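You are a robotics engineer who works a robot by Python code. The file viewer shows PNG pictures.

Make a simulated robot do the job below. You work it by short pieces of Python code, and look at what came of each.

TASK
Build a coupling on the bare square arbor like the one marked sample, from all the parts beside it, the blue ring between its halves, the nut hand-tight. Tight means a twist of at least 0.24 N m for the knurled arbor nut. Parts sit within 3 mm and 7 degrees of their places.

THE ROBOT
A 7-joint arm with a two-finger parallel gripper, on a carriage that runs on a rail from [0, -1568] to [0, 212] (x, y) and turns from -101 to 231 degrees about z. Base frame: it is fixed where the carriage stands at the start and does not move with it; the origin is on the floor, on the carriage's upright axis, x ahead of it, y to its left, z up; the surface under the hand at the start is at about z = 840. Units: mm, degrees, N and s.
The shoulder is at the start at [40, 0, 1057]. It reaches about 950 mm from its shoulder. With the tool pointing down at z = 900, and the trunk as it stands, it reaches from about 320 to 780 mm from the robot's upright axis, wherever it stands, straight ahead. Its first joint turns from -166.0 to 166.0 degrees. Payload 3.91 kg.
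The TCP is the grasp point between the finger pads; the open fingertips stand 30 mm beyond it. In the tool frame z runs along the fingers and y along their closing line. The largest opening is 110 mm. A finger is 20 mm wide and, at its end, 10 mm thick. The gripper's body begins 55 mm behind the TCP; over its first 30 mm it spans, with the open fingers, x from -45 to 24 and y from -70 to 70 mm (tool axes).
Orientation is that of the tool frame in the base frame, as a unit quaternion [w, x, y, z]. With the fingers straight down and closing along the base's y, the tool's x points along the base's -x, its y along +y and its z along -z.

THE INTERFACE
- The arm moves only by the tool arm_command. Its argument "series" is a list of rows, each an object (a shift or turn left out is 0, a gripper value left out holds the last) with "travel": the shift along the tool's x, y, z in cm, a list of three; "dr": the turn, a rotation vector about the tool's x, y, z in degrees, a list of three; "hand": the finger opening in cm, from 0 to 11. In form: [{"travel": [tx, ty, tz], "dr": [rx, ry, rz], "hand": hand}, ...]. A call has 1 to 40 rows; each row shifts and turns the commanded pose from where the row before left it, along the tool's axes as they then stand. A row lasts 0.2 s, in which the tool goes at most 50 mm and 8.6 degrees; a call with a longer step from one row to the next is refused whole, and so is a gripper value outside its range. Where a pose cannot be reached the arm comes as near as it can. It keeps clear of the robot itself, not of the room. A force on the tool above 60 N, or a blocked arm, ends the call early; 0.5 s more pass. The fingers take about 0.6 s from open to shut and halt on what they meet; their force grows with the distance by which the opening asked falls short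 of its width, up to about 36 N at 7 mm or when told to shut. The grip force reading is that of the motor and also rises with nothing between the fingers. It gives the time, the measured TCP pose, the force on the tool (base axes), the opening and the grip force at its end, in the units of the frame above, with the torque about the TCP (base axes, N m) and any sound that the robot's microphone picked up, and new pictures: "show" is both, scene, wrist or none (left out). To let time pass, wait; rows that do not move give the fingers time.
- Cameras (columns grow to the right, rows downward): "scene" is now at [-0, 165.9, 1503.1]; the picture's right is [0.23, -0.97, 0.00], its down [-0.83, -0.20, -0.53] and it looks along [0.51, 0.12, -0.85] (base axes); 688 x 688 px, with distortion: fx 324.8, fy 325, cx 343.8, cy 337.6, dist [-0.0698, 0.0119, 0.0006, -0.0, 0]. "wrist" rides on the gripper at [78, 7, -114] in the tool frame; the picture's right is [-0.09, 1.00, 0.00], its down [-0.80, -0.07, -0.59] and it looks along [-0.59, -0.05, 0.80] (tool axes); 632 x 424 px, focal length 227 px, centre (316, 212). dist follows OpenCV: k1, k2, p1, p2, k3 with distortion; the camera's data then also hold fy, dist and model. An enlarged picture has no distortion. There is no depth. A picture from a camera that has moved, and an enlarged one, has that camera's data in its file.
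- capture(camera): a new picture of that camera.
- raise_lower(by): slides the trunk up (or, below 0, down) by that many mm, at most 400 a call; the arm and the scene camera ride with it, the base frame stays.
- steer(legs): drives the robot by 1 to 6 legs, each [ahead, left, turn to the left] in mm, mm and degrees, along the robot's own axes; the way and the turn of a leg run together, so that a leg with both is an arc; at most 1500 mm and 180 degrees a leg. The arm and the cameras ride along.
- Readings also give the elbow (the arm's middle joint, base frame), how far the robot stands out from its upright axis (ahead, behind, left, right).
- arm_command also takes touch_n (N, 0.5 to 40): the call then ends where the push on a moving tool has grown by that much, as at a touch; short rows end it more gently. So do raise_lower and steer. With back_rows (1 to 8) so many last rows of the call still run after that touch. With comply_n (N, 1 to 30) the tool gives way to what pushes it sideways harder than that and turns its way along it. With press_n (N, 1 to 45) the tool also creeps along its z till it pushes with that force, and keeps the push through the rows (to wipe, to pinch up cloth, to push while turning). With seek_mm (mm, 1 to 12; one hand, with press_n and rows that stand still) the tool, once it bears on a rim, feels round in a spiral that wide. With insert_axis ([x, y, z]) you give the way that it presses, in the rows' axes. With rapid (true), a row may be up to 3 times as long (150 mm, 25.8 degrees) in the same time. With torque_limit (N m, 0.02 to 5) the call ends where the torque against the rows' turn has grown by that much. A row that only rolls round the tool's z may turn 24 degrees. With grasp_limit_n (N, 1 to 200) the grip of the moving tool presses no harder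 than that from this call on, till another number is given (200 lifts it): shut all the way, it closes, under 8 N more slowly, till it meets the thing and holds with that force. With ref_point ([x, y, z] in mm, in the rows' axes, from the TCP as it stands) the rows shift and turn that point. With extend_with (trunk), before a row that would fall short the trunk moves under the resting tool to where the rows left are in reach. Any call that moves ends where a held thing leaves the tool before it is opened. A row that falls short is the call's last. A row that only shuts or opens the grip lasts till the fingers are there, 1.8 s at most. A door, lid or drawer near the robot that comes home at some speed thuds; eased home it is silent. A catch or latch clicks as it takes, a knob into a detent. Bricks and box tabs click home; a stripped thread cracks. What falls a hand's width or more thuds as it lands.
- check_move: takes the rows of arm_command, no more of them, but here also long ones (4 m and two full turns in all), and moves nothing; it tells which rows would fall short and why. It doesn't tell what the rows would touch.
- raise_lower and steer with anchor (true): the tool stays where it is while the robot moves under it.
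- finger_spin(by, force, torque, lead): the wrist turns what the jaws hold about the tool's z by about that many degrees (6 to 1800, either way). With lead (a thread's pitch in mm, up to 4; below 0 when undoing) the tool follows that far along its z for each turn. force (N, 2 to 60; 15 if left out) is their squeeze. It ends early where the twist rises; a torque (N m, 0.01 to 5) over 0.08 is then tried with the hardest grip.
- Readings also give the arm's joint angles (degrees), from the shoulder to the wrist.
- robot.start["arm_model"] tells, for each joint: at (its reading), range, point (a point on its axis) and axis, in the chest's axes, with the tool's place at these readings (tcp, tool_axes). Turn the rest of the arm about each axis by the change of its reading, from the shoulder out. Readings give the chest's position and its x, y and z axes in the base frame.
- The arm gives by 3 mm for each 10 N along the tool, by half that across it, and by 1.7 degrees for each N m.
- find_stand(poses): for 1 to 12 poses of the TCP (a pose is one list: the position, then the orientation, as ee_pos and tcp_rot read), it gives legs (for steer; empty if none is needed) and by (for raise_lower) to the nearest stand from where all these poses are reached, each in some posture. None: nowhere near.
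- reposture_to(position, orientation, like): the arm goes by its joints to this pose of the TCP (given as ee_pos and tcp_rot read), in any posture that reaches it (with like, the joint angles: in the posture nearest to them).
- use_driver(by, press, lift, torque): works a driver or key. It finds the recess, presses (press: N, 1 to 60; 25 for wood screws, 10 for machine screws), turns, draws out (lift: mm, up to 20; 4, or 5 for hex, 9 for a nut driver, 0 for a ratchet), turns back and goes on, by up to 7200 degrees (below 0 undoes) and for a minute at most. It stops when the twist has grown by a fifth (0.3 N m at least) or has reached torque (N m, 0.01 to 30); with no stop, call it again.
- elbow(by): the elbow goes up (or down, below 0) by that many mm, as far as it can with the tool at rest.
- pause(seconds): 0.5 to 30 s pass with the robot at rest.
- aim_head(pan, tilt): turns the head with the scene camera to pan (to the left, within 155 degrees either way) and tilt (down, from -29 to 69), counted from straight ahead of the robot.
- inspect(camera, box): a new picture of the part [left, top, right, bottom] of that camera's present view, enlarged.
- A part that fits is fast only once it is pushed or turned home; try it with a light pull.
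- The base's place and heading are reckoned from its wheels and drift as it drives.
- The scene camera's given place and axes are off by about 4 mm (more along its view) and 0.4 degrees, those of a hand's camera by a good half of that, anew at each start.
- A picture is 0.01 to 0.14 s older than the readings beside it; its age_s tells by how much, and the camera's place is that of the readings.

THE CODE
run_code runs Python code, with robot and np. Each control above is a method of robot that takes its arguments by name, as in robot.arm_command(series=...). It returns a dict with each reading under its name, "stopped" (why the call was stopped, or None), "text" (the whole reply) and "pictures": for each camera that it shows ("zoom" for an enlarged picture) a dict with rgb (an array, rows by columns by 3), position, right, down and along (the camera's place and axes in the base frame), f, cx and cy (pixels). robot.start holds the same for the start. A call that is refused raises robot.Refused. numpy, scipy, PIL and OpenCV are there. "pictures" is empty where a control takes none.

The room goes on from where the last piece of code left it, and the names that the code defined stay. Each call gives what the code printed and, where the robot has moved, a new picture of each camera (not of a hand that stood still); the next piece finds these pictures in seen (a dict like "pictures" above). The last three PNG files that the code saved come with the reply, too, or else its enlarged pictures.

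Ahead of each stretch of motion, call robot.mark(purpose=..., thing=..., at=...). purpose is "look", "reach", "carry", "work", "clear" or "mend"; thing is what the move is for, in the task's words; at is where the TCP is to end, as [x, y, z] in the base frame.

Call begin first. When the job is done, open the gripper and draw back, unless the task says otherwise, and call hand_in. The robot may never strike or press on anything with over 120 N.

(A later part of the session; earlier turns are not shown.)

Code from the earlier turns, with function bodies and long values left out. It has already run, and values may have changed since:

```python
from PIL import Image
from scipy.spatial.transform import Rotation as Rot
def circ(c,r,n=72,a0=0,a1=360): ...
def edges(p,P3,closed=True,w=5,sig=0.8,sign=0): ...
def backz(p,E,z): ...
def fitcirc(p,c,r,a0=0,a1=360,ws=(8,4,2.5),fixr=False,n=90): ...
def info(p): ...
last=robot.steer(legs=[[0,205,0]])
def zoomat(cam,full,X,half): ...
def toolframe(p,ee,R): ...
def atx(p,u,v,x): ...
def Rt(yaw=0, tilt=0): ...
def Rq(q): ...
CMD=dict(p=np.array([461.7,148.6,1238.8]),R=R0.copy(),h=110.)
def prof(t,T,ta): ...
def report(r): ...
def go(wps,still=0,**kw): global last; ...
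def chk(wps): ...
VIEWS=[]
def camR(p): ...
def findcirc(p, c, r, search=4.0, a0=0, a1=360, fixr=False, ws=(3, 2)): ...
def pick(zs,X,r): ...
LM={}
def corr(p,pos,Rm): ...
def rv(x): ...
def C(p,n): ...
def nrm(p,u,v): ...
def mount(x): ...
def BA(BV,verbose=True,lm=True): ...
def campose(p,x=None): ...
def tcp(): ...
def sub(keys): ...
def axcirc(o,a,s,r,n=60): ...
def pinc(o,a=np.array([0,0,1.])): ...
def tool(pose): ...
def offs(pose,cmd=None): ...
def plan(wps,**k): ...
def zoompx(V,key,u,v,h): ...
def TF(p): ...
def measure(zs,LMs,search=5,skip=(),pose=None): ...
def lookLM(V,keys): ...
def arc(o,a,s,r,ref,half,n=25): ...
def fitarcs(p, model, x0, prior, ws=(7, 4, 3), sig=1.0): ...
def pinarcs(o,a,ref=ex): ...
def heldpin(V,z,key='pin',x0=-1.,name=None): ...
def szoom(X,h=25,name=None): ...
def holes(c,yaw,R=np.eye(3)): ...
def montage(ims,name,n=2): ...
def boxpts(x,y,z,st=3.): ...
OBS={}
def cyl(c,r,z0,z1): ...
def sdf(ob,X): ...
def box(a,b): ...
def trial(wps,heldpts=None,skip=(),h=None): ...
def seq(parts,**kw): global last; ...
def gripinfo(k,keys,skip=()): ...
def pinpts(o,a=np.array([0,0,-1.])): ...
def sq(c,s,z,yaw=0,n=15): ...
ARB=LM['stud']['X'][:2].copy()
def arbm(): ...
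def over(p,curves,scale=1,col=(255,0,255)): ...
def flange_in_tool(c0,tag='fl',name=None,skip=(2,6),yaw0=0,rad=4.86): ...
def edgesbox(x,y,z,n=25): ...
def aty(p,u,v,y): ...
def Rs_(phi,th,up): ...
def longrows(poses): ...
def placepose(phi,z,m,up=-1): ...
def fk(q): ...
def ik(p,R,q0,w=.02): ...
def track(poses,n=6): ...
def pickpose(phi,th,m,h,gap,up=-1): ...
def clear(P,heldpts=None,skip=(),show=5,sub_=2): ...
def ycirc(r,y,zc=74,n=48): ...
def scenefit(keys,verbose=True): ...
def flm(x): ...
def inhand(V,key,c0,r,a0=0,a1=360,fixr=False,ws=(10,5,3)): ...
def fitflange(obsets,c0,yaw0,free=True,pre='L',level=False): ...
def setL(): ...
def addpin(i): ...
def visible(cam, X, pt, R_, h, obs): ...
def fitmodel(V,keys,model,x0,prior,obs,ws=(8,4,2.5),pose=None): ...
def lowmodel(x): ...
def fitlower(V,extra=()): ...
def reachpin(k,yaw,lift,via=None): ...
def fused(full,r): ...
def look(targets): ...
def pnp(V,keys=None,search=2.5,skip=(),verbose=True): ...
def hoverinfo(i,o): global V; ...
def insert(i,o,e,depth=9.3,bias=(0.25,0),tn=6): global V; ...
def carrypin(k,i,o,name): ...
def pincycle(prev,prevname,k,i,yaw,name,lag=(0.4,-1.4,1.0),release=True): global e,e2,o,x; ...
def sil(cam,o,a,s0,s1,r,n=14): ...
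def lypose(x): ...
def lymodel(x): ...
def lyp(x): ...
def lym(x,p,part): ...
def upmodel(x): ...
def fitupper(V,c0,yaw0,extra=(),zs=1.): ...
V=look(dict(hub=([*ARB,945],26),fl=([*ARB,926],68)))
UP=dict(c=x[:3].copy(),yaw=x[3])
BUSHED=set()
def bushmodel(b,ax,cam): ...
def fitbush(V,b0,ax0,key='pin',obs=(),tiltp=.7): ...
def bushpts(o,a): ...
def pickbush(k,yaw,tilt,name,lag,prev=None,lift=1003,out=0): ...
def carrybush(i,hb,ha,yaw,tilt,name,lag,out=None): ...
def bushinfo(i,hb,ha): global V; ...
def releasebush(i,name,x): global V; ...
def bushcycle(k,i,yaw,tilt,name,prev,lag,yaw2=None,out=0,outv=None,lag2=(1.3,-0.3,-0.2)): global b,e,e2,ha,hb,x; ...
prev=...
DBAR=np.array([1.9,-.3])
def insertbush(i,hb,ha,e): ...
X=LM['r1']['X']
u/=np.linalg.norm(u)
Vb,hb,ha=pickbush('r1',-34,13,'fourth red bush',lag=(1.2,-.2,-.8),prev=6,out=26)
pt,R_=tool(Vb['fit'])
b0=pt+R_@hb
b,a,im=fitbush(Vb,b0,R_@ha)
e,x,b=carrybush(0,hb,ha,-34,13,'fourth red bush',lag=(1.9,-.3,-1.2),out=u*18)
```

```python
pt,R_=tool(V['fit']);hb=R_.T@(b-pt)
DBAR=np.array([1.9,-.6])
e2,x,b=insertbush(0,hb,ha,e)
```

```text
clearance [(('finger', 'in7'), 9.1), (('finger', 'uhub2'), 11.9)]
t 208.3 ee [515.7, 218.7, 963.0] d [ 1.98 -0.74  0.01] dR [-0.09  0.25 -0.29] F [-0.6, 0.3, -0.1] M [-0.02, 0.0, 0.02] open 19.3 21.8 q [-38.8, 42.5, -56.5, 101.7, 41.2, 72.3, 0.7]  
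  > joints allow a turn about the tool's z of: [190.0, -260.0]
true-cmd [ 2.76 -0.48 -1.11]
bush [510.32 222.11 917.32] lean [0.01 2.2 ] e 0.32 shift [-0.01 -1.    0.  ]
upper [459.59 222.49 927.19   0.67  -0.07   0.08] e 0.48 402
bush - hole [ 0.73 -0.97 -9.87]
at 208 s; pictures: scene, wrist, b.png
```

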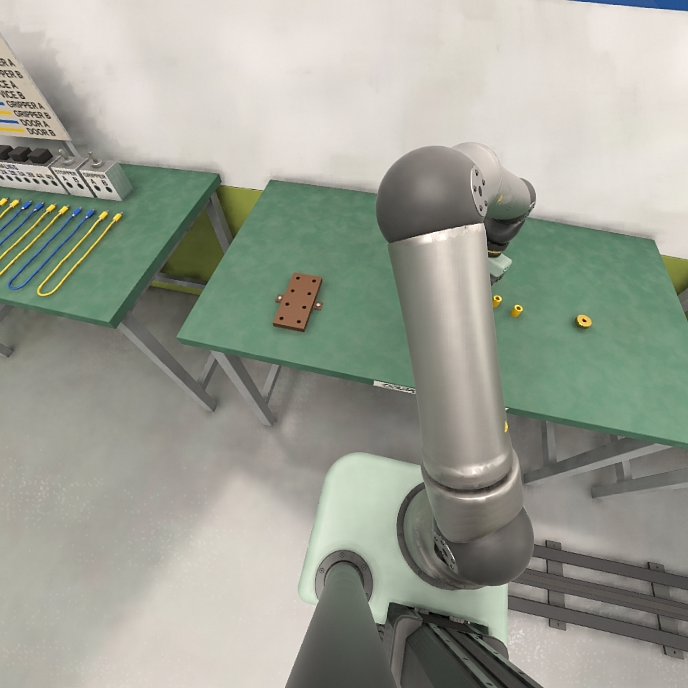

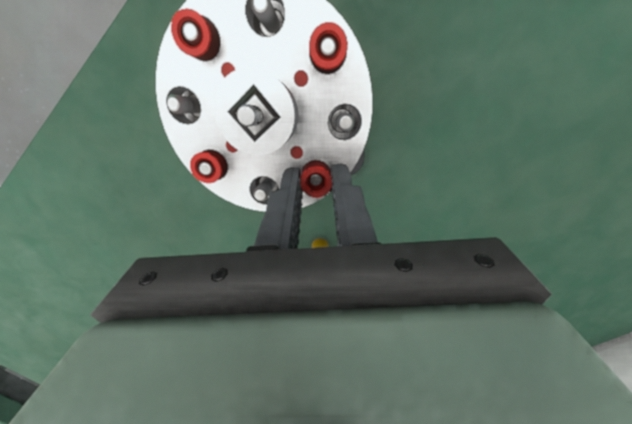

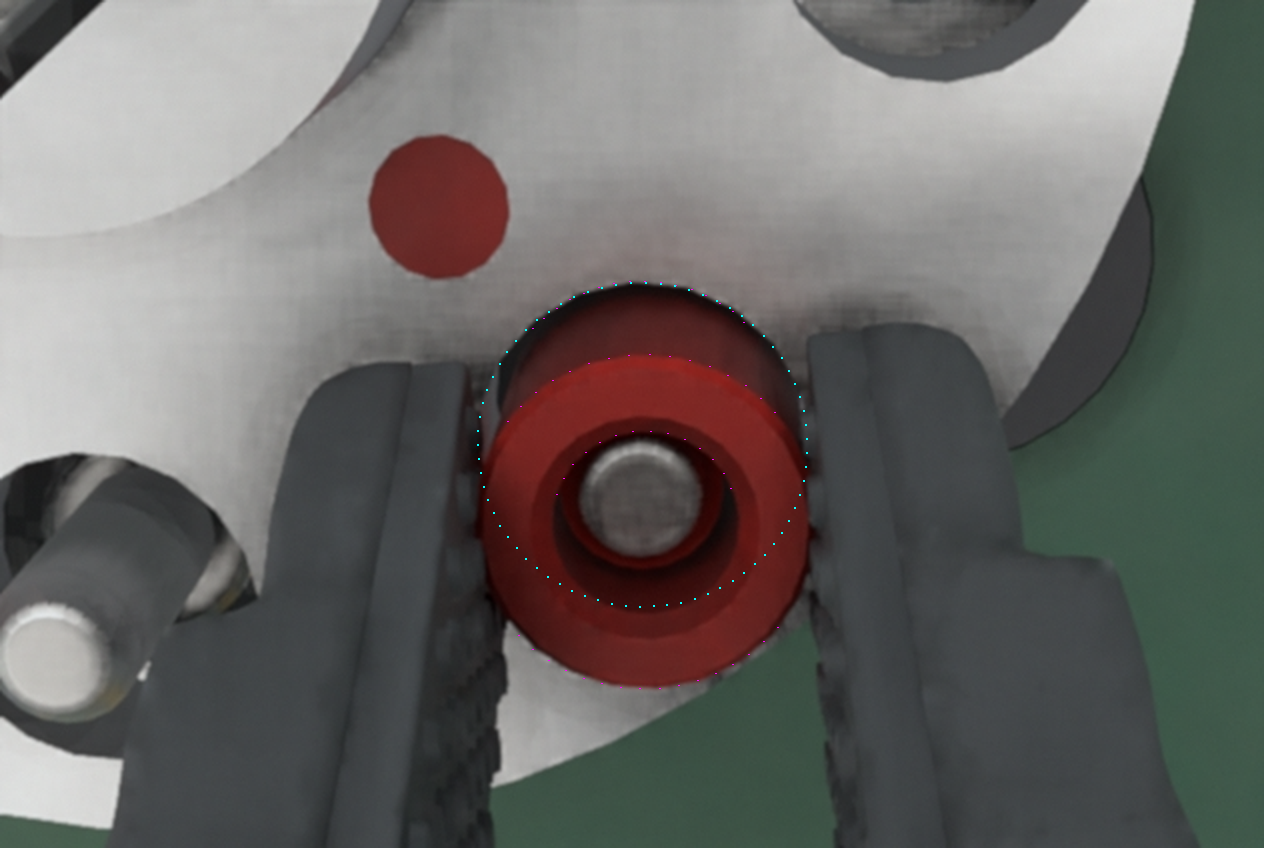

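```python
releasebush(0,'fourth red bush',x)
print({k:LM[k]['X'] for k in LM if k[0] in 'ry'}); print({k:v for k,v in OBS.items() if k not in [f'in{i}' for i in range(8)] and not k.startswith('top')}.keys())
```

```text
t 209.5 ee [515.4, 218.9, 962.9] d [ 1.68 -0.54 -0.09] dR [-0.12  0.14 -0.3 ] F [-0.5, -0.1, 0.4] M [0.02, -0.04, -0.02] open 25.4 0.1 q [-38.8, 42.5, -56.6, 101.8, 41.2, 72.1, 0.7]  
  > mean force: [0.14, -0.02, 0.22]
  > joints allow a turn about the tool's z of: [190.0, -260.0]
{'y1': array([668.74, 113.78, 865.64]), 'y2': array([597.23, 156.27, 865.65]), 'y3': array([589.94, 103.77, 865.64]), 'y4': array([570.8 ,  51.53, 865.64])}
dict_keys(['table', 'rack', 'base', 'stud', 'sample', 'sign', 'y1', 'y2', 'y3', 'y4', 'lower', 'lhub', 'upper2', 'uhub2', 'washer', 'nut', 'sample2'])
at 210 s; pictures: scene, wrist, c.png
```

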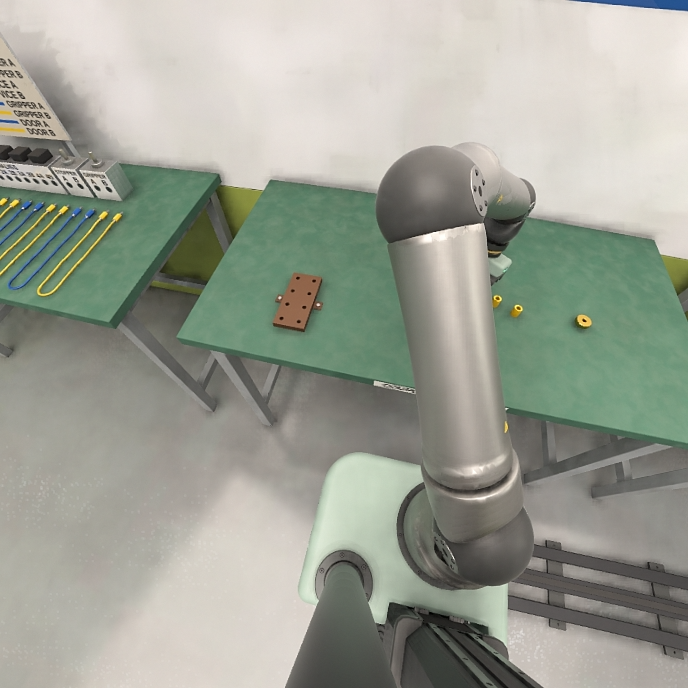

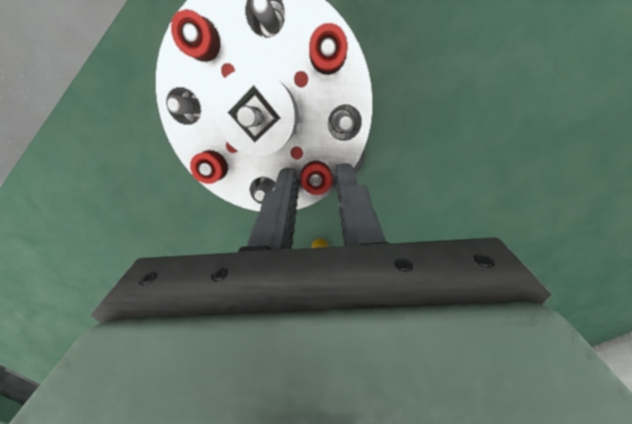

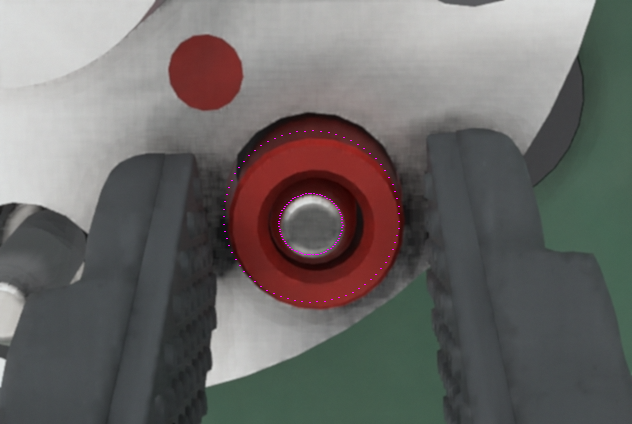

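```python
DBAR=np.array([2.0,-.5])
bushcycle('y2',1,-45,0,'first yellow bush',0,(1.3,-0.3,-1.8),lag2=(2.0,-.5,-1.2))
```

```text
clearance [(('finger', 'y3'), 17.1), (('finger', 'table'), 18.3), (('body', 'sample'), 34.0)]
clearance [(('finger', 'in0'), 1.5)]
clearance [(('finger', 'in0'), 1.5)]
clearance [(('finger', 'y2'), 5.6)]
t 213.0 ee [598.1, 156.3, 884.8] d [ 2.17 -0.27 -3.65] dR [-0.08  0.41 -0.03] F [-0.6, 0.5, -0.2] M [0.03, -0.01, -0.03] open 19.2 21.5 q [-30.2, 54.9, -53.9, 93.5, 50.2, 59.2, 5.2]  
  > mean force: [-0.19, 0.31, -0.07]
  > joints allow a turn about the tool's z of: [180.0, -250.0]
pnp {} corr [0. 0. 0. 0. 0. 0.] 
  true-cmd [ 1.57 -0.33 -3.15] [ 0.1   0.39 -0.22]
bush foot in tool (expected) [-0.06 -0.01 45.21]
bush [597.38 156.23 840.1 ] lean [ 0.13 -0.13] e 0.2 shift [ 0.14 -0.05  0.  ]
clearance [(('held', 'top0'), 10.4), (('finger', 'uhub2'), 11.1), (('held', 'in0'), 12.7)]
t 215.3 ee [493.5, 257.1, 989.3] d [ 1.16 -1.76 -0.6 ] dR [-0.08  0.41 -0.03] F [0.5, -0.4, 0.5] M [-0.01, -0.02, -0.01] open 19.2 21.8 q [-58.4, 37.8, -68.7, 111.7, 40.9, 60.5, 16.5]  
  > joints allow a turn about the tool's z of: [180.0, -220.0]
true-cmd [ 1.29 -0.45 -1.6 ]
bush [493.44 258.39 943.1 ] lean [ 0.15 -0.19] e 0.36 shift [-0.03  0.02  0.  ]
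upper [459.49 222.62 927.36   0.75  -0.05   0.11] e 0.47 348
bush - hole [-0.94 -0.04 15.74]
clearance [(('finger', 'uhub2'), 6.0), (('finger', 'in2'), 14.3)]
t 217.4 ee [497.2, 258.4, 960.1] d [ 4.34 -0.54 -1.16] dR [-0.08  0.41 -0.03] F [-1.1, -1.1, -0.3] M [-0.03, 0.02, -0.02] open 19.2 22.1 q [-56.0, 39.8, -65.2, 112.8, 43.6, 57.4, 14.7]  
  > joints allow a turn about the tool's z of: [180.0, -280.0]
true-cmd [ 2.74 -0.55 -1.49]
bush [495.3  258.76 914.56] lean [ 0.35 -0.88] e 0.41 shift [-0.12  0.37  0.  ]
upper [459.55 222.57 927.2    0.72   0.01   0.11] e 0.44 316
bush - hole [  0.84   0.38 -12.64]
at 217 s; pictures: scene, wrist, a.png, b.png
```

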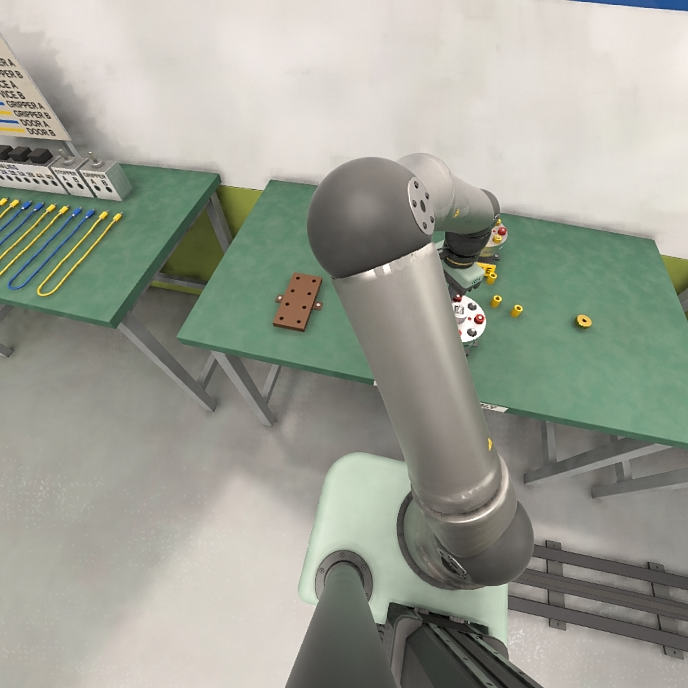

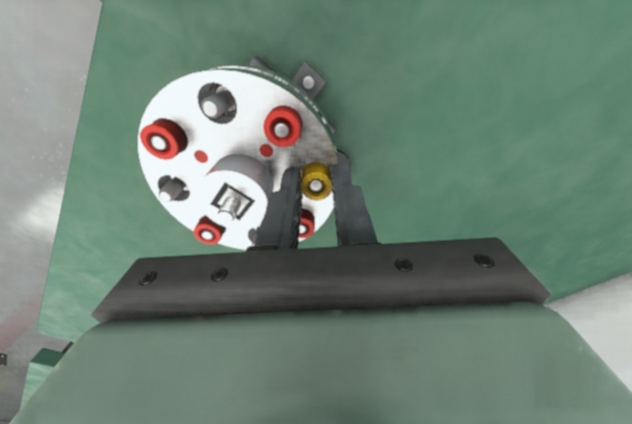

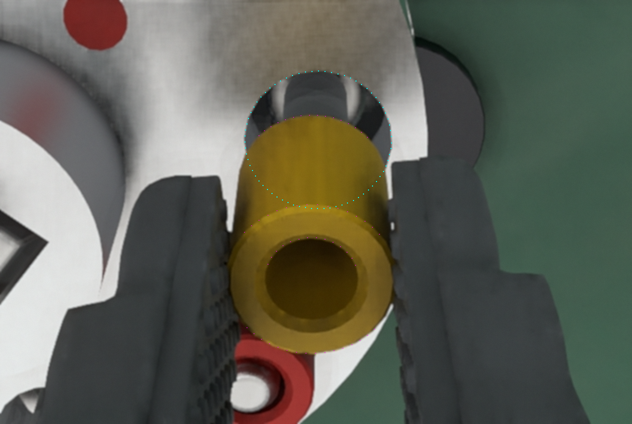

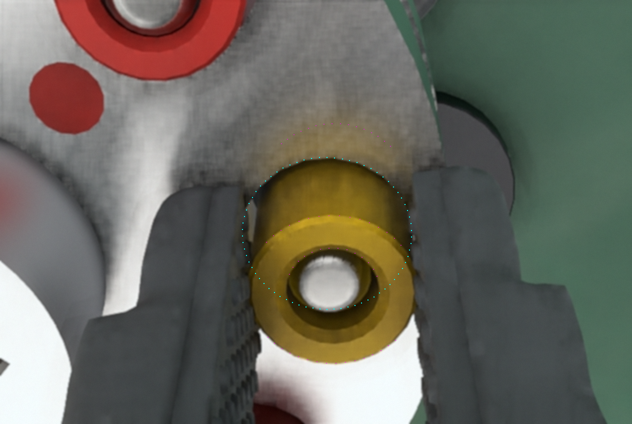

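```python
releasebush(1,'first yellow bush',x)
DBAR=np.array([2.0,-.4])
bushcycle('y4',5,-45,0,'second yellow bush',1,(1.5,-0.3,-2.8),lag2=(2.0,-.4,-1.2))
```

```text
t 218.2 ee [497.2, 258.4, 960.1] d [ 4.34 -0.54 -1.16] dR [-0.08  0.41 -0.03] F [0.2, -0.5, 0.4] M [0.02, -0.01, -0.01] open 25.2 0.0 q [-56.0, 39.8, -65.2, 112.8, 43.6, 57.3, 14.7]  
  > mean force: [-0.21, -0.11, -0.27]
  > joints allow a turn about the tool's z of: [180.0, -280.0]
clearance [(('finger', 'y3'), 17.0), (('finger', 'in7'), 19.2), (('finger', 'table'), 19.3)]
clearance [(('finger', 'in1'), 1.5)]
clearance [(('finger', 'in1'), 1.5)]
clearance [(('finger', 'y4'), 5.5)]
t 222.3 ee [570.3, 50.3, 888.8] d [ 1.   -1.53 -0.65] dR [ 0.18  0.42 -0.28] F [0.9, -0.7, 0.2] M [0.0, -0.02, 0.01] open 19.2 22.0 q [-19.7, 54.1, -54.3, 95.4, 50.4, 58.6, -6.8]  
  > mean force: [0.01, 0.22, 0.3]
  > joints allow a turn about the tool's z of: [190.0, -240.0]
pnp {'y1': 0.1, 'y3': 0.1} corr [-0.02  0.31 -0.16  0.02  0.02  0.02] 
  true-cmd [ 0.2  -1.02 -1.68] [ 0.32  0.32 -0.22]
bush foot in tool (expected) [-0.78  1.42 47.67]
bush [569.45  50.35 840.1 ] lean [0.88 0.35] e 0.35 shift [-0.34 -0.18  0.  ]
clearance [(('held', 'top6'), 10.6), (('held', 'in6'), 12.7), (('finger', 'uhub2'), 14.0)]
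t 225.0 ee [425.3, 187.2, 992.1] d [ 2.87 -0.71 -0.27] dR [ 0.18  0.42 -0.28] F [0.3, 0.5, -0.2] M [-0.04, 0.07, 0.0] open 19.2 21.5 q [-60.9, 29.4, -76.8, 124.5, 36.2, 54.5, 8.0]  
  > joints allow a turn about the tool's z of: [190.0, -210.0]
true-cmd [ 2.91 -0.13 -0.93]
bush [425.29 187.26 943.76] lean [0.94 0.37] e 0.34 shift [-0.02  0.    0.  ]
upper [459.64 222.48 927.17   0.51  -0.08  -0.03] e 0.39 378
bush - hole [ 0.69  0.45 16.59]
clearance [(('finger', 'uhub2'), 5.0), (('finger', 'in4'), 15.0)]
t 227.2 ee [424.6, 188.4, 961.8] d [2.32 0.78 0.57] dR [ 0.09  0.21 -0.18] F [0.1, 0.5, -0.3] M [0.02, -0.01, 0.01] open 19.2 21.6 q [-56.7, 31.4, -71.4, 126.4, 39.9, 50.5, 5.1]  
  > joints allow a turn about the tool's z of: [190.0, -210.0]
true-cmd [ 2.62  0.47 -0.19]
bush [424.97 187.8  913.37] lean [ 0.73 -0.07] e 0.36 shift [0.07 0.22 0.  ]
upper [459.96 222.36 927.3    0.41  -0.08  -0.04] e 0.37 331
bush - hole [  0.12   1.05 -13.94]
at 227 s; pictures: scene, wrist, c.png, a.png, b.png
```

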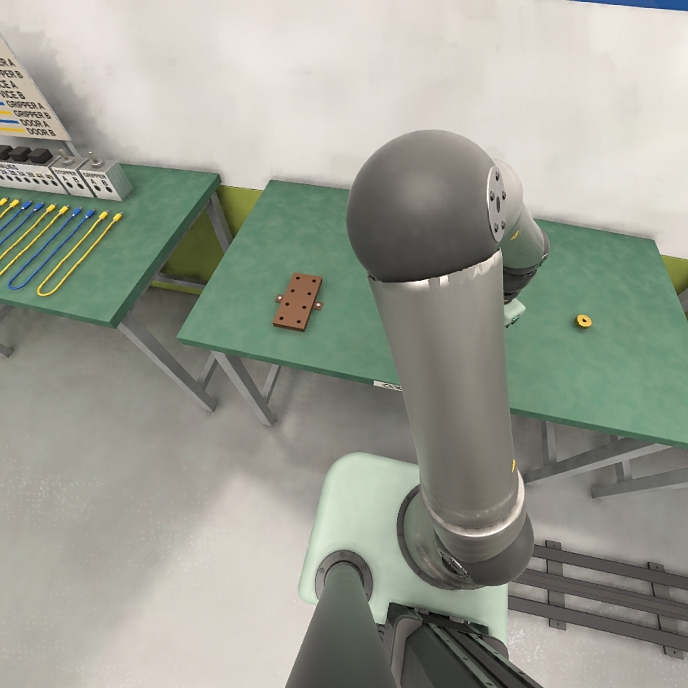

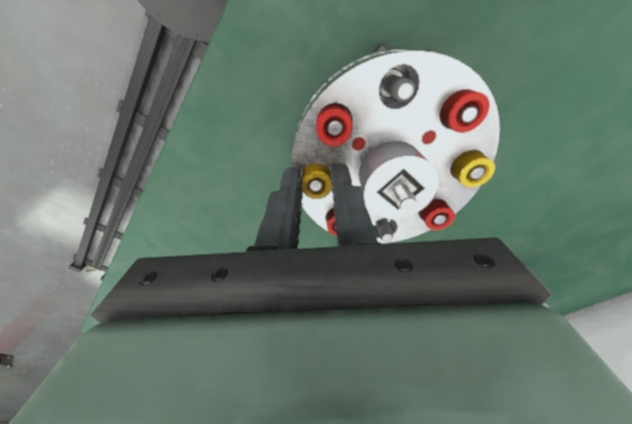

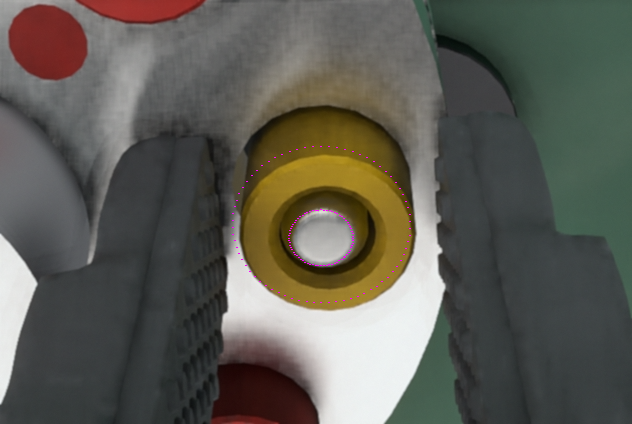

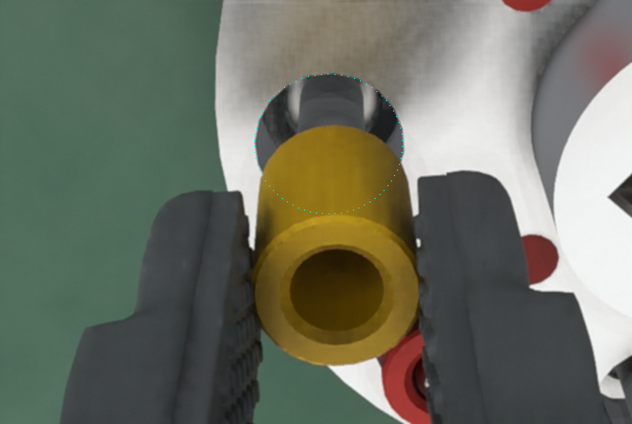

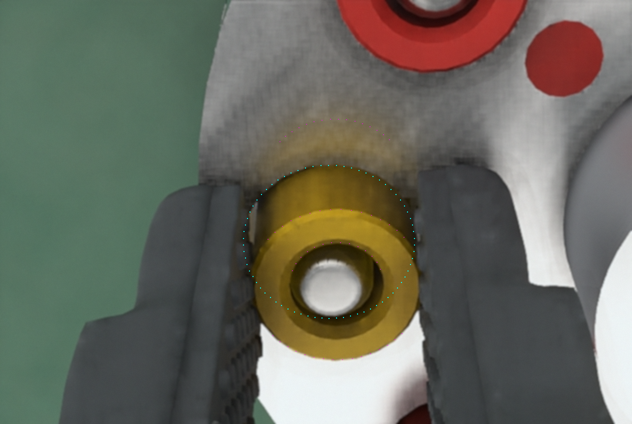

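```python
releasebush(5,'second yellow bush',x)
BT={}
def bushshots(V,show=True):
    pose=V['fit'];pt,R_=tool(pose);ims=[];fc=corr(V['full'],*pose)
    for i in sorted(BUSHED):
        H=holes(UP['c'],UP['yaw'])[i];c=np.array([H[0],H[1],937.1])
        if not visible(pose[0],circ(c,10.2,16),pt,R_,V['r']['opening'],[OBS['uhub2'],OBS['stud']]).all(): continue
        dep=(c-fc['position'])@fc['along']
        p=corr(zoomat('wrist',fc,c-[0,0,3],int(max(35,17*227/dep))),*pose)
        cp,_,ep,_=findcirc(p,c+[0,0,2.4],3.5,1.5,fixr=False)
        v=pose[0]-c;az=np.degrees(np.arctan2(v[1],v[0]))
        cb,rb,eb,_=findcirc(p,c,10.15,1.6,az+100,az+260,fixr=True)
        BT.setdefault(i,[]).append((pose[0].copy(),cb.copy(),cp.copy()))
        print(i,'bush-hole',(cb-c)[:2],'pin-hole',(cp-c)[:2],'view az %.0f tan %.2f'%(az,np.linalg.norm(v[:2])/v[2]),round(eb,2),round(ep,2))
        ims.append(over(p,[circ(cb,10.15),circ(cp,3.5),circ(H,10.72)],1).resize((474,318)))
    W=Image.new('RGB',(474*3,318*((len(ims)+2)//3)))
    for j,im in enumerate(ims): W.paste(im,(474*(j%3),318*(j//3)))
    W.save('d.png')
bushshots(V)
```

```text
t 228.0 ee [424.7, 188.4, 961.7] d [2.42 0.78 0.47] dR [ 0.09  0.21 -0.18] F [0.0, 0.8, -0.1] M [-0.02, 0.01, -0.01] open 25.1 0.2 q [-56.7, 31.4, -71.4, 126.4, 39.9, 50.5, 5.1]  
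  > mean force: [0.05, -0.1, 0.21]
  > joints allow a turn about the tool's z of: [190.0, -210.0]
0 bush-hole [1.21 0.19] pin-hole [-0.22  0.22] view az 171 tan 1.03 0.26 0.24
1 bush-hole [1.44 0.07] pin-hole [0.08 0.07] view az -173 tan 0.91 0.23 0.27
2 bush-hole [-0.29  0.29] pin-hole [-0.58 -0.17] view az -160 tan 0.67 0.26 0.22
4 bush-hole [ 0.07 -0.81] pin-hole [-0.29 -0.19] view az 145 tan 0.30 0.26 0.36
5 bush-hole [0.19 0.7 ] pin-hole [-0.28  0.8 ] view az 129 tan 0.57 0.2 0.66
at 228 s; pictures: scene, wrist, c.png, d.png
```

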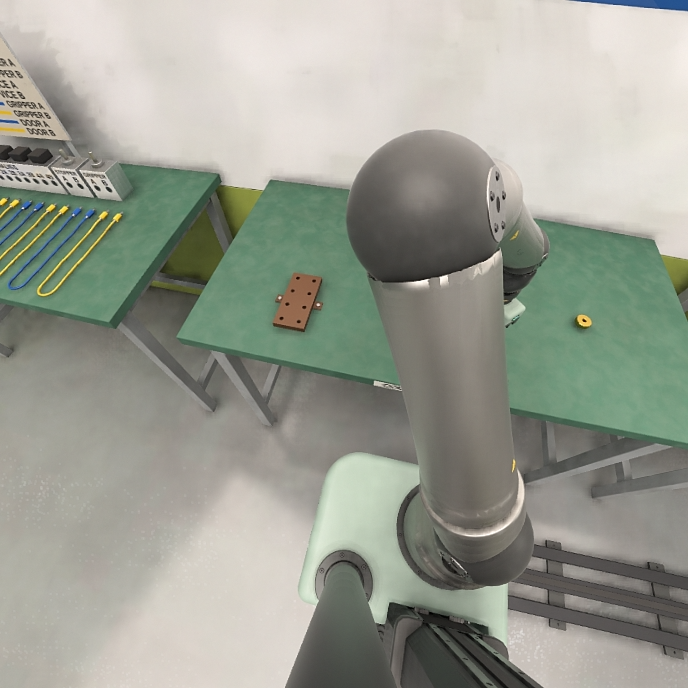

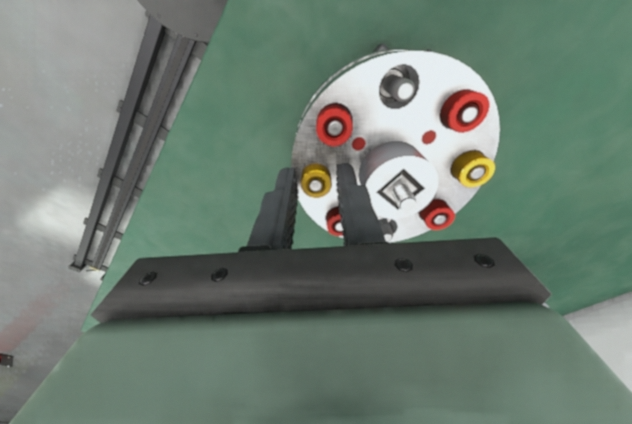

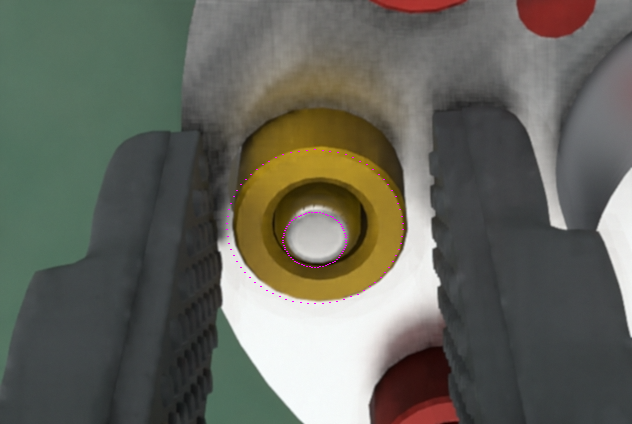

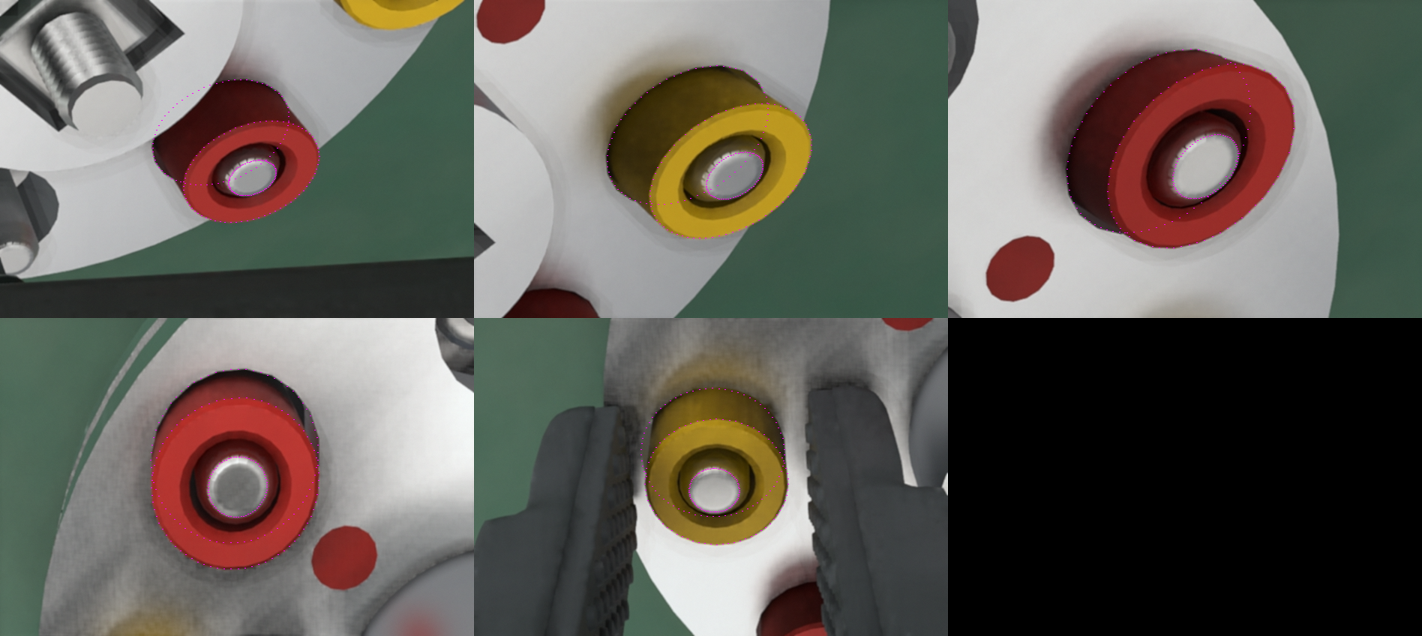

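```python
DBAR=np.array([2.0,-.2])
bushcycle('y3',3,0,0,'third yellow bush',5,(1.0,-0.5,-1.8),yaw2=45,lag2=(2.0,-.2,-.8))
```

```text
clearance [(('finger', 'in7'), 13.8), (('finger', 'table'), 18.3), (('finger', 'in6'), 20.8)]
clearance [(('finger', 'in5'), 1.0)]
clearance [(('finger', 'in5'), 1.0)]
clearance [(('finger', 'y3'), 5.8)]
t 231.9 ee [591.7, 104.3, 886.8] d [ 2.76  0.03 -1.65] dR [ 0.23  0.23 -0.11] F [-0.2, 1.3, 0.3] M [-0.02, 0.0, 0.0] open 19.4 24.5 q [-20.1, 50.4, -45.4, 93.5, 42.3, 54.9, -40.5]  
  > mean force: [-0.15, 0.03, 0.29]
  > joints allow a turn about the tool's z of: [230.0, -200.0]
pnp {} corr [0. 0. 0. 0. 0. 0.] 
  true-cmd [ 2.14 -0.13 -1.57] [ 0.25  0.29 -0.04]
bush foot in tool (expected) [ 0.9  -0.58 46.78]
bush [590.31 104.44 840.1 ] lean [ 0.24 -0.52] e 0.28 shift [0.37 0.09 0.  ]
clearance [(('held', 'stud'), -2.6), (('held', 'uhub2'), -1.7), (('finger', 'stud'), 1.2)]
clearance [(('held', 'stud'), 1.1), (('held', 'uhub2'), 10.3), (('finger', 'stud'), 13.2)]
clearance [(('held', 'stud'), 8.3), (('finger', 'uhub2'), 13.3), (('held', 'upper2'), 16.7)]
t 235.2 ee [425.3, 258.0, 991.6] d [2.51 0.03 0.52] dR [0.06 0.15 0.03] F [0.0, 0.0, -0.9] M [-0.01, -0.02, 0.02] open 19.4 25.0 q [-51.6, 15.3, -49.1, 124.2, 16.0, 46.9, -52.6]  
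  > joints allow a turn about the tool's z of: [270.0, -130.0]
true-cmd [ 2.08 -0.26 -0.32]
bush [424.2  257.45 943.99] lean [ 0.6  -0.14] e 0.35 shift [-0.03 -0.08  0.  ]
upper [459.38 222.55 927.52   0.42  -0.04  -0.05] e 0.35 345
bush - hole [ 0.43 -0.19 16.46]
clearance [(('finger', 'uhub2'), 5.7), (('finger', 'in2'), 14.4)]
t 237.1 ee [425.6, 260.5, 975.0] d [3.2  2.38 0.  ] dR [ 0.06  0.15 -0.18] F [1.1, 0.7, 0.7] M [-0.04, 0.04, -0.03] open 19.4 25.2 q [-51.0, 17.7, -48.6, 125.2, 19.1, 44.7, -55.1] STOP stopped in row 7: the force on the tool changed by as much as was asked; the commanded pose now lies on the row's line, as far along as the tool got
  > joints allow a turn about the tool's z of: [270.0, -130.0]
  > stopped in row 7: the force on the tool changed by as much as was asked; the commanded pose now lies on the row's line, as far along as the tool got
true-cmd [ 2.6   1.34 -0.88]
bush [425.49 260.35 927.35] lean [-2.47 -3.22] e 0.29 shift [1.2  1.15 0.  ]
upper [459.53 222.35 927.25  -0.33  -0.16  -0.01] e 0.41 332
bush - hole [1.11 2.45 0.09]
at 237 s; pictures: scene, wrist, a.png, b.png
```

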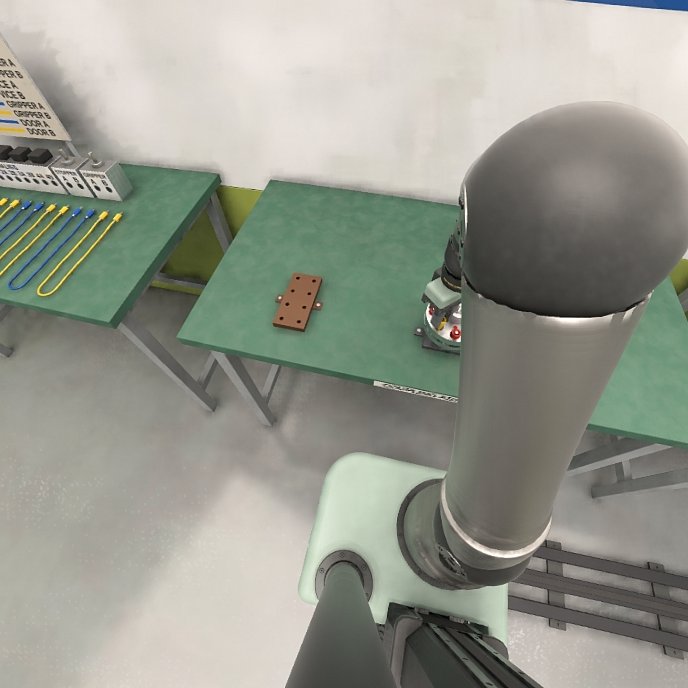

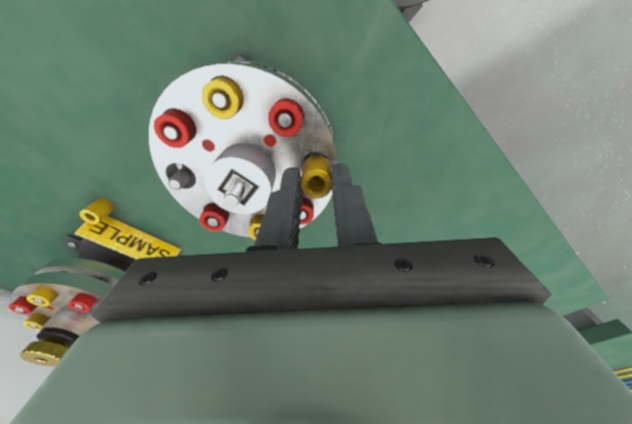

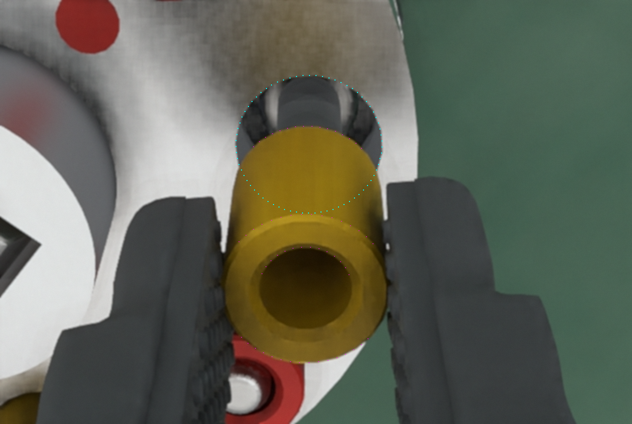

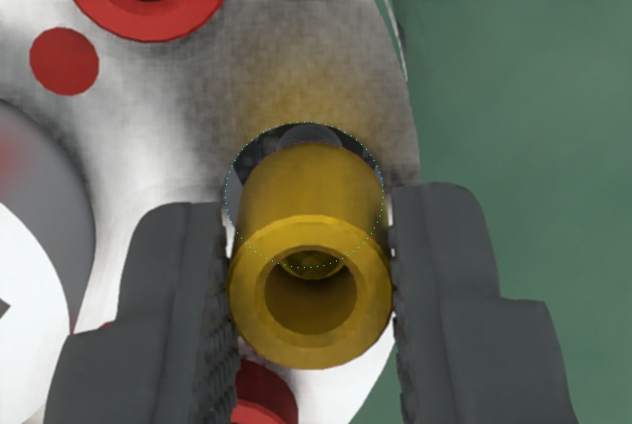

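```python
pt,R_=tool(V['fit']);b,a,im=fitbush(V,b,np.array([np.tan(np.radians(-2.47)),np.tan(np.radians(-3.22)),1.]),tiltp=2.);print(a)
hb=R_.T@(b-pt);ha=R_.T@a;H=holes(x[:3],x[3])[3];print(b-H)
ax=np.cross(a,[0,0,1.]);Q=Rot.from_rotvec(ax*.9).as_matrix();Rn=Q@CMD['R']
d=offs(V['fit'])[0];sh=-(b-H)*.85;sh[2]=.4
p1=CMD['p']+CMD['R']@hb-Rn@hb+sh
low=min((Rn@(np.array([sx*10,0,30])-hb))[2] for sx in(-1,1));zend=max(912.6,927.55+1.9-low)-927.55+.4;print(p1-CMD['p'],zend)
wp=[dict(p=p1,R=Rn,v=10,w=10,ta=.15),dict(p=p1+[0,0,zend-.5],v=18,ta=.2,ov=0)]
rows,P=plan(wp);assert clear([(a_+d,b_,25) for a_,b_,c_ in P],skip=['in3','upper2'],show=2)>2
seq([wp],touch_n=6)
e2,x,b=bushinfo(3,hb,ha)
```

```text
bush [425.5  260.35 927.35] lean [-0.06 -0.09] e 0.27 shift [ 0. -0.  0.]
[-0.04 -0.06  1.  ]
[1.11 2.44 0.09]
[0.91 0.35 0.37] -13.863918077605126
clearance [(('finger', 'uhub2'), 5.8), (('finger', 'in2'), 13.5)]
t 239.0 ee [425.1, 258.6, 959.8] d [ 1.79  0.13 -1.21] dR [ 0.09  0.49 -0.09] F [0.7, 0.6, -0.4] M [0.06, 0.0, -0.01] open 19.4 25.3 q [-50.4, 21.5, -47.7, 123.9, 18.5, 45.8, -54.0]  
  > joints allow a turn about the tool's z of: [270.0, -140.0]
true-cmd [ 2.9   0.09 -1.31]
bush [424.68 257.26 912.96] lean [-0.01 -0.17] e 0.25 shift [-0.    0.09  0.  ]
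upper [459.52 222.4  927.29  -0.32  -0.03  -0.03] e 0.42 297
bush - hole [  0.32  -0.69 -14.33]
at 239 s; pictures: scene, wrist, b.png
```

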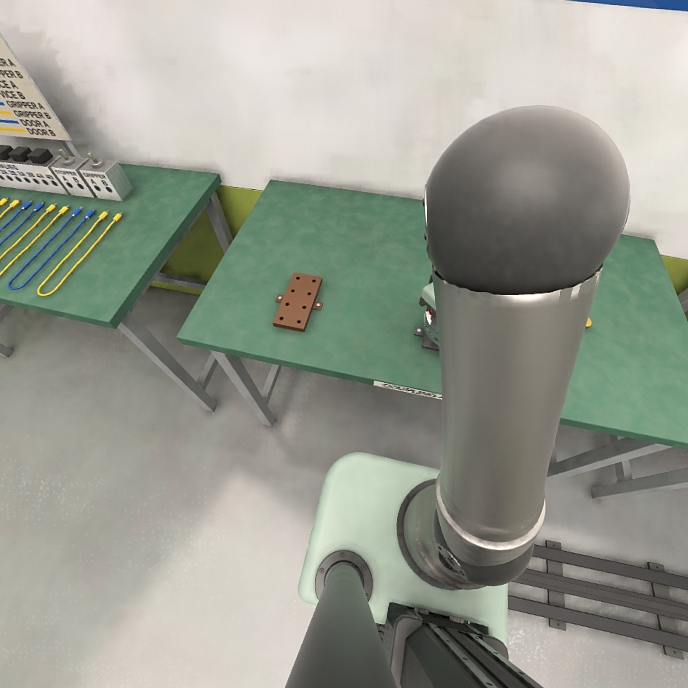

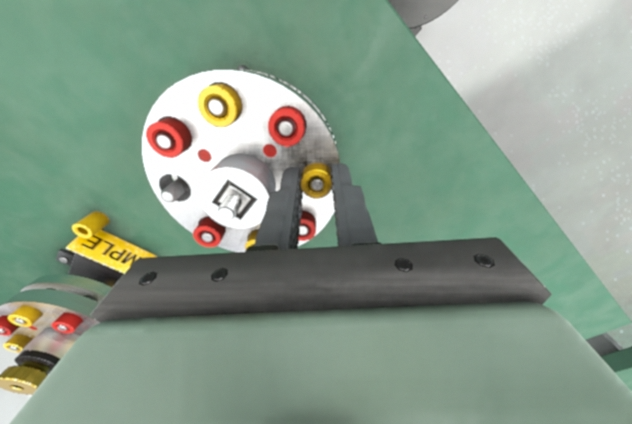

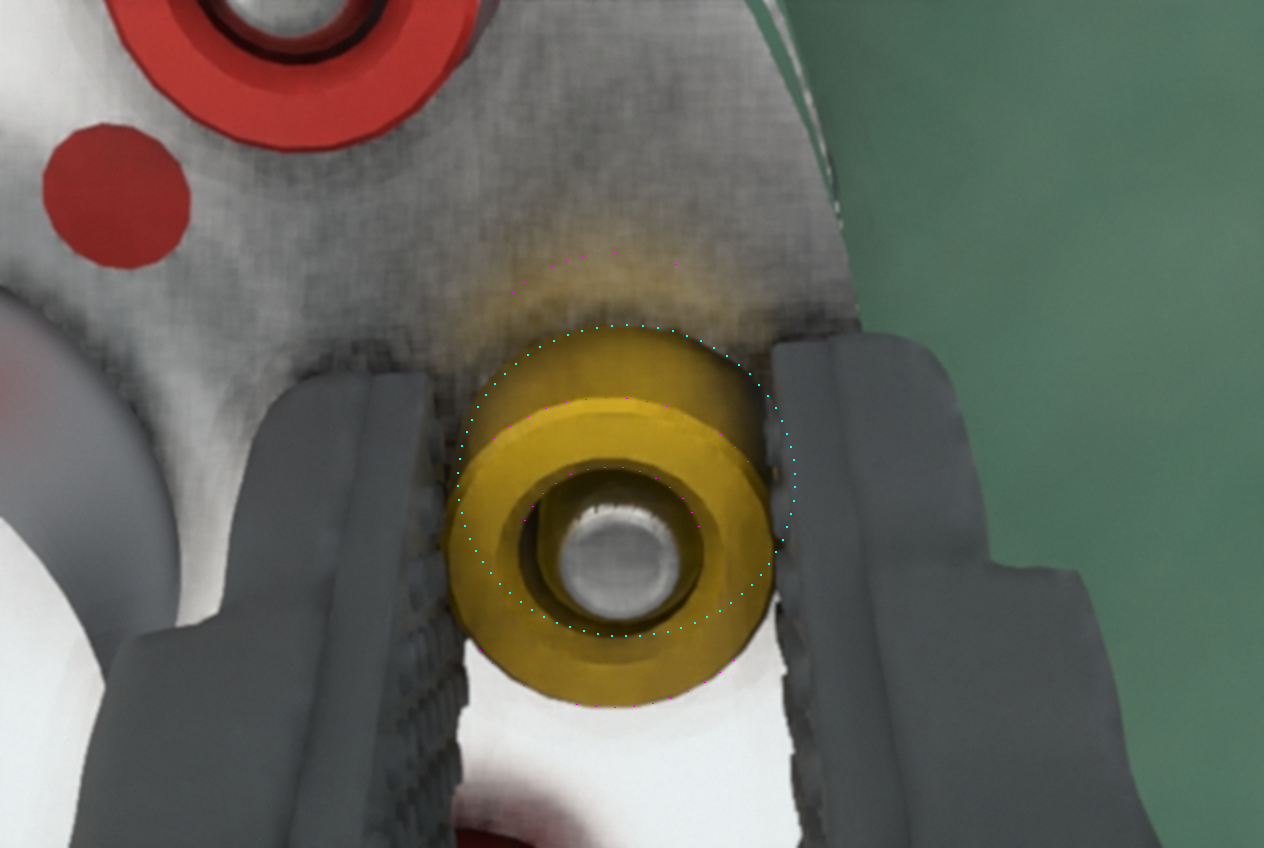

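```python
releasebush(3,'third yellow bush',x)
print(OBS['sign'],OBS['sample'],OBS['sample2'])
DBAR=np.array([2.2,.1])
bushcycle('y1',7,45,0,'fourth yellow bush',3,(1.3,-0.3,-1.6),lag2=(2.2,0,-.8))
```

```text
t 239.8 ee [425.1, 258.6, 959.8] d [ 1.79  0.13 -1.21] dR [ 0.03  0.34 -0.09] F [0.0, 0.2, 1.0] M [-0.02, 0.01, -0.01] open 25.3 0.0 q [-50.4, 21.5, -47.7, 123.9, 18.5, 45.8, -54.0]  
  > mean force: [0.13, -0.01, -0.04]
  > joints allow a turn about the tool's z of: [270.0, -140.0]
('b', array([688., 108., 840.]), array([730., 214., 875.])) ('c', array([769.5, 162. ]), 67, 840, 940) ('c', array([769.5, 162. ]), 22, 840, 980)
clearance [(('finger', 'sign'), 0.6), (('body', 'sample'), 3.2), (('finger', 'stud'), 4.7)]
clearance [(('finger', 'in3'), 1.3)]
clearance [(('finger', 'stud'), 0.4)]
clearance [(('finger', 'y1'), 5.2)]
clearance [(('finger', 'sign'), 0.6), (('body', 'sample'), 3.2), (('finger', 'stud'), 7.4)]
clearance [(('finger', 'in3'), 1.3)]
clearance [(('finger', 'in3'), 1.3)]
clearance [(('finger', 'y1'), 5.2)]
Traceback (most recent call last):
  File "code91", line 4, in <module>
    bushcycle('y1',7,45,0,'fourth yellow bush',3,(1.3,-0.3,-1.6),lag2=(2.2,0,-.8))
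    ~~~~~~~~~^^^^^^^^^^^^^^^^^^^^^^^^^^^^^^^^^^^^^^^^^^^^^^^^^^^^^^^^^^^^^^^^^^^^^
  File "code75", line 22, in bushcycle
    Vb,hb,ha=pickbush(k,yaw,tilt,name,lag=lag,prev=prev,out=out)
             ~~~~~~~~^^^^^^^^^^^^^^^^^^^^^^^^^^^^^^^^^^^^^^^^^^^
  File "code72", line 40, in pickbush
    else: raise RuntimeError('no clear path')
          ^^^^^^^^^^^^^^^^^^^^^^^^^^^^^^^^^^^
RuntimeError: no clear path
at 240 s; pictures: scene, wrist, c.png
```

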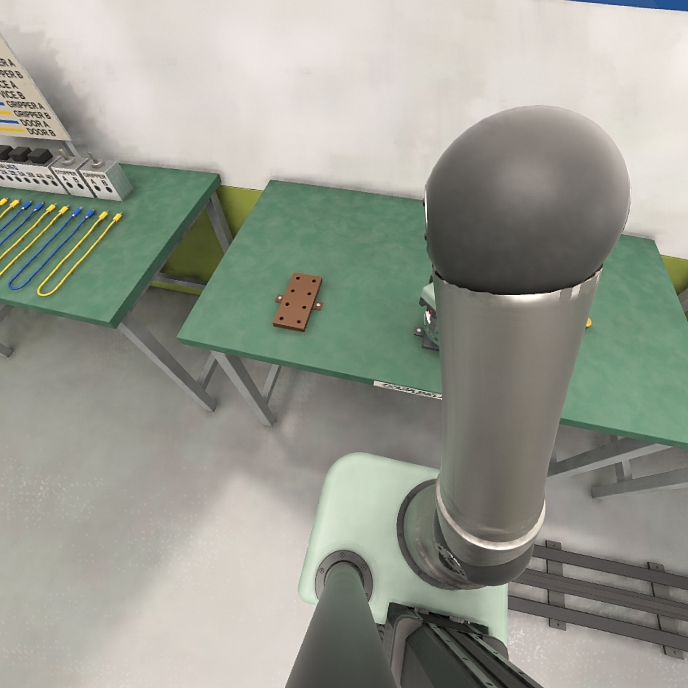

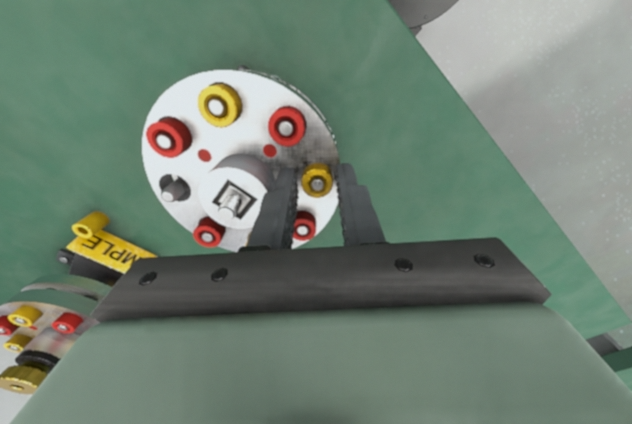

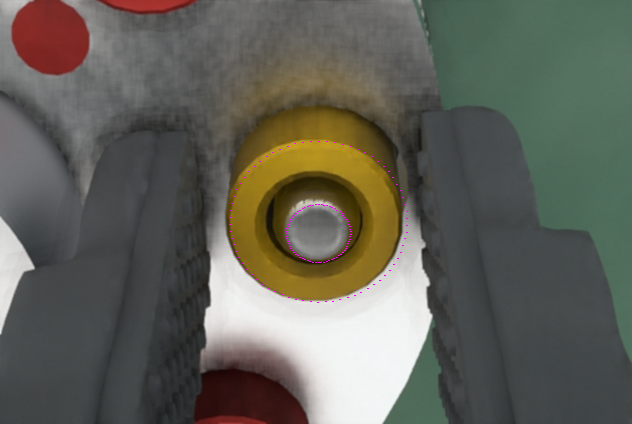

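```python
X=LM['y1']['X']
for yaw in (-10,0,10,20):
    for tilt in (0,-5,-8):
        R=Rt(yaw,tilt);g=np.array([X[0],X[1],865.65-9])-30*R[:,2]
        print(yaw,tilt,end=' ');clear([(g+[0,0,40],R,33),(g,R,33)],skip=['y1','table'],show=3)
```

```text
-10 0 clearance [(('body', 'sample'), 1.6), (('finger', 'sign'), 4.7), (('finger', 'sample'), 20.3)]
-10 -5 clearance [(('body', 'sample'), 4.2), (('finger', 'sign'), 4.8), (('finger', 'sample'), 22.4)]
-10 -8 clearance [(('finger', 'sign'), 4.8), (('body', 'sample'), 5.8), (('finger', 'sample'), 22.4)]
0 0 clearance [(('body', 'sample'), 1.6), (('finger', 'sign'), 9.3), (('finger', 'sample'), 25.2)]
0 -5 clearance [(('body', 'sample'), 5.0), (('finger', 'sign'), 9.3), (('finger', 'sample'), 26.2)]
0 -8 clearance [(('body', 'sample'), 7.2), (('finger', 'sign'), 9.4), (('finger', 'sample'), 26.3)]
10 0 clearance [(('body', 'sample'), 1.6), (('finger', 'sign'), 10.9), (('finger', 'sample'), 30.6)]
10 -5 clearance [(('body', 'sample'), 6.1), (('finger', 'sign'), 10.9), (('finger', 'sample'), 30.7)]
10 -8 clearance [(('body', 'sample'), 10.6), (('finger', 'sign'), 11.0), (('finger', 'sample'), 30.7)]
20 0 clearance [(('body', 'sample'), 1.6), (('finger', 'sign'), 7.6), (('finger', 'sample'), 34.3)]
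20 -5 clearance [(('finger', 'sign'), 7.6), (('body', 'sample'), 8.6), (('finger', 'sample'), 34.4)]
20 -8 clearance [(('finger', 'sign'), 7.7), (('body', 'sample'), 13.5), (('finger', 'sample'), 34.4)]
at 240 s; pictures: none, as the robot has not moved
```

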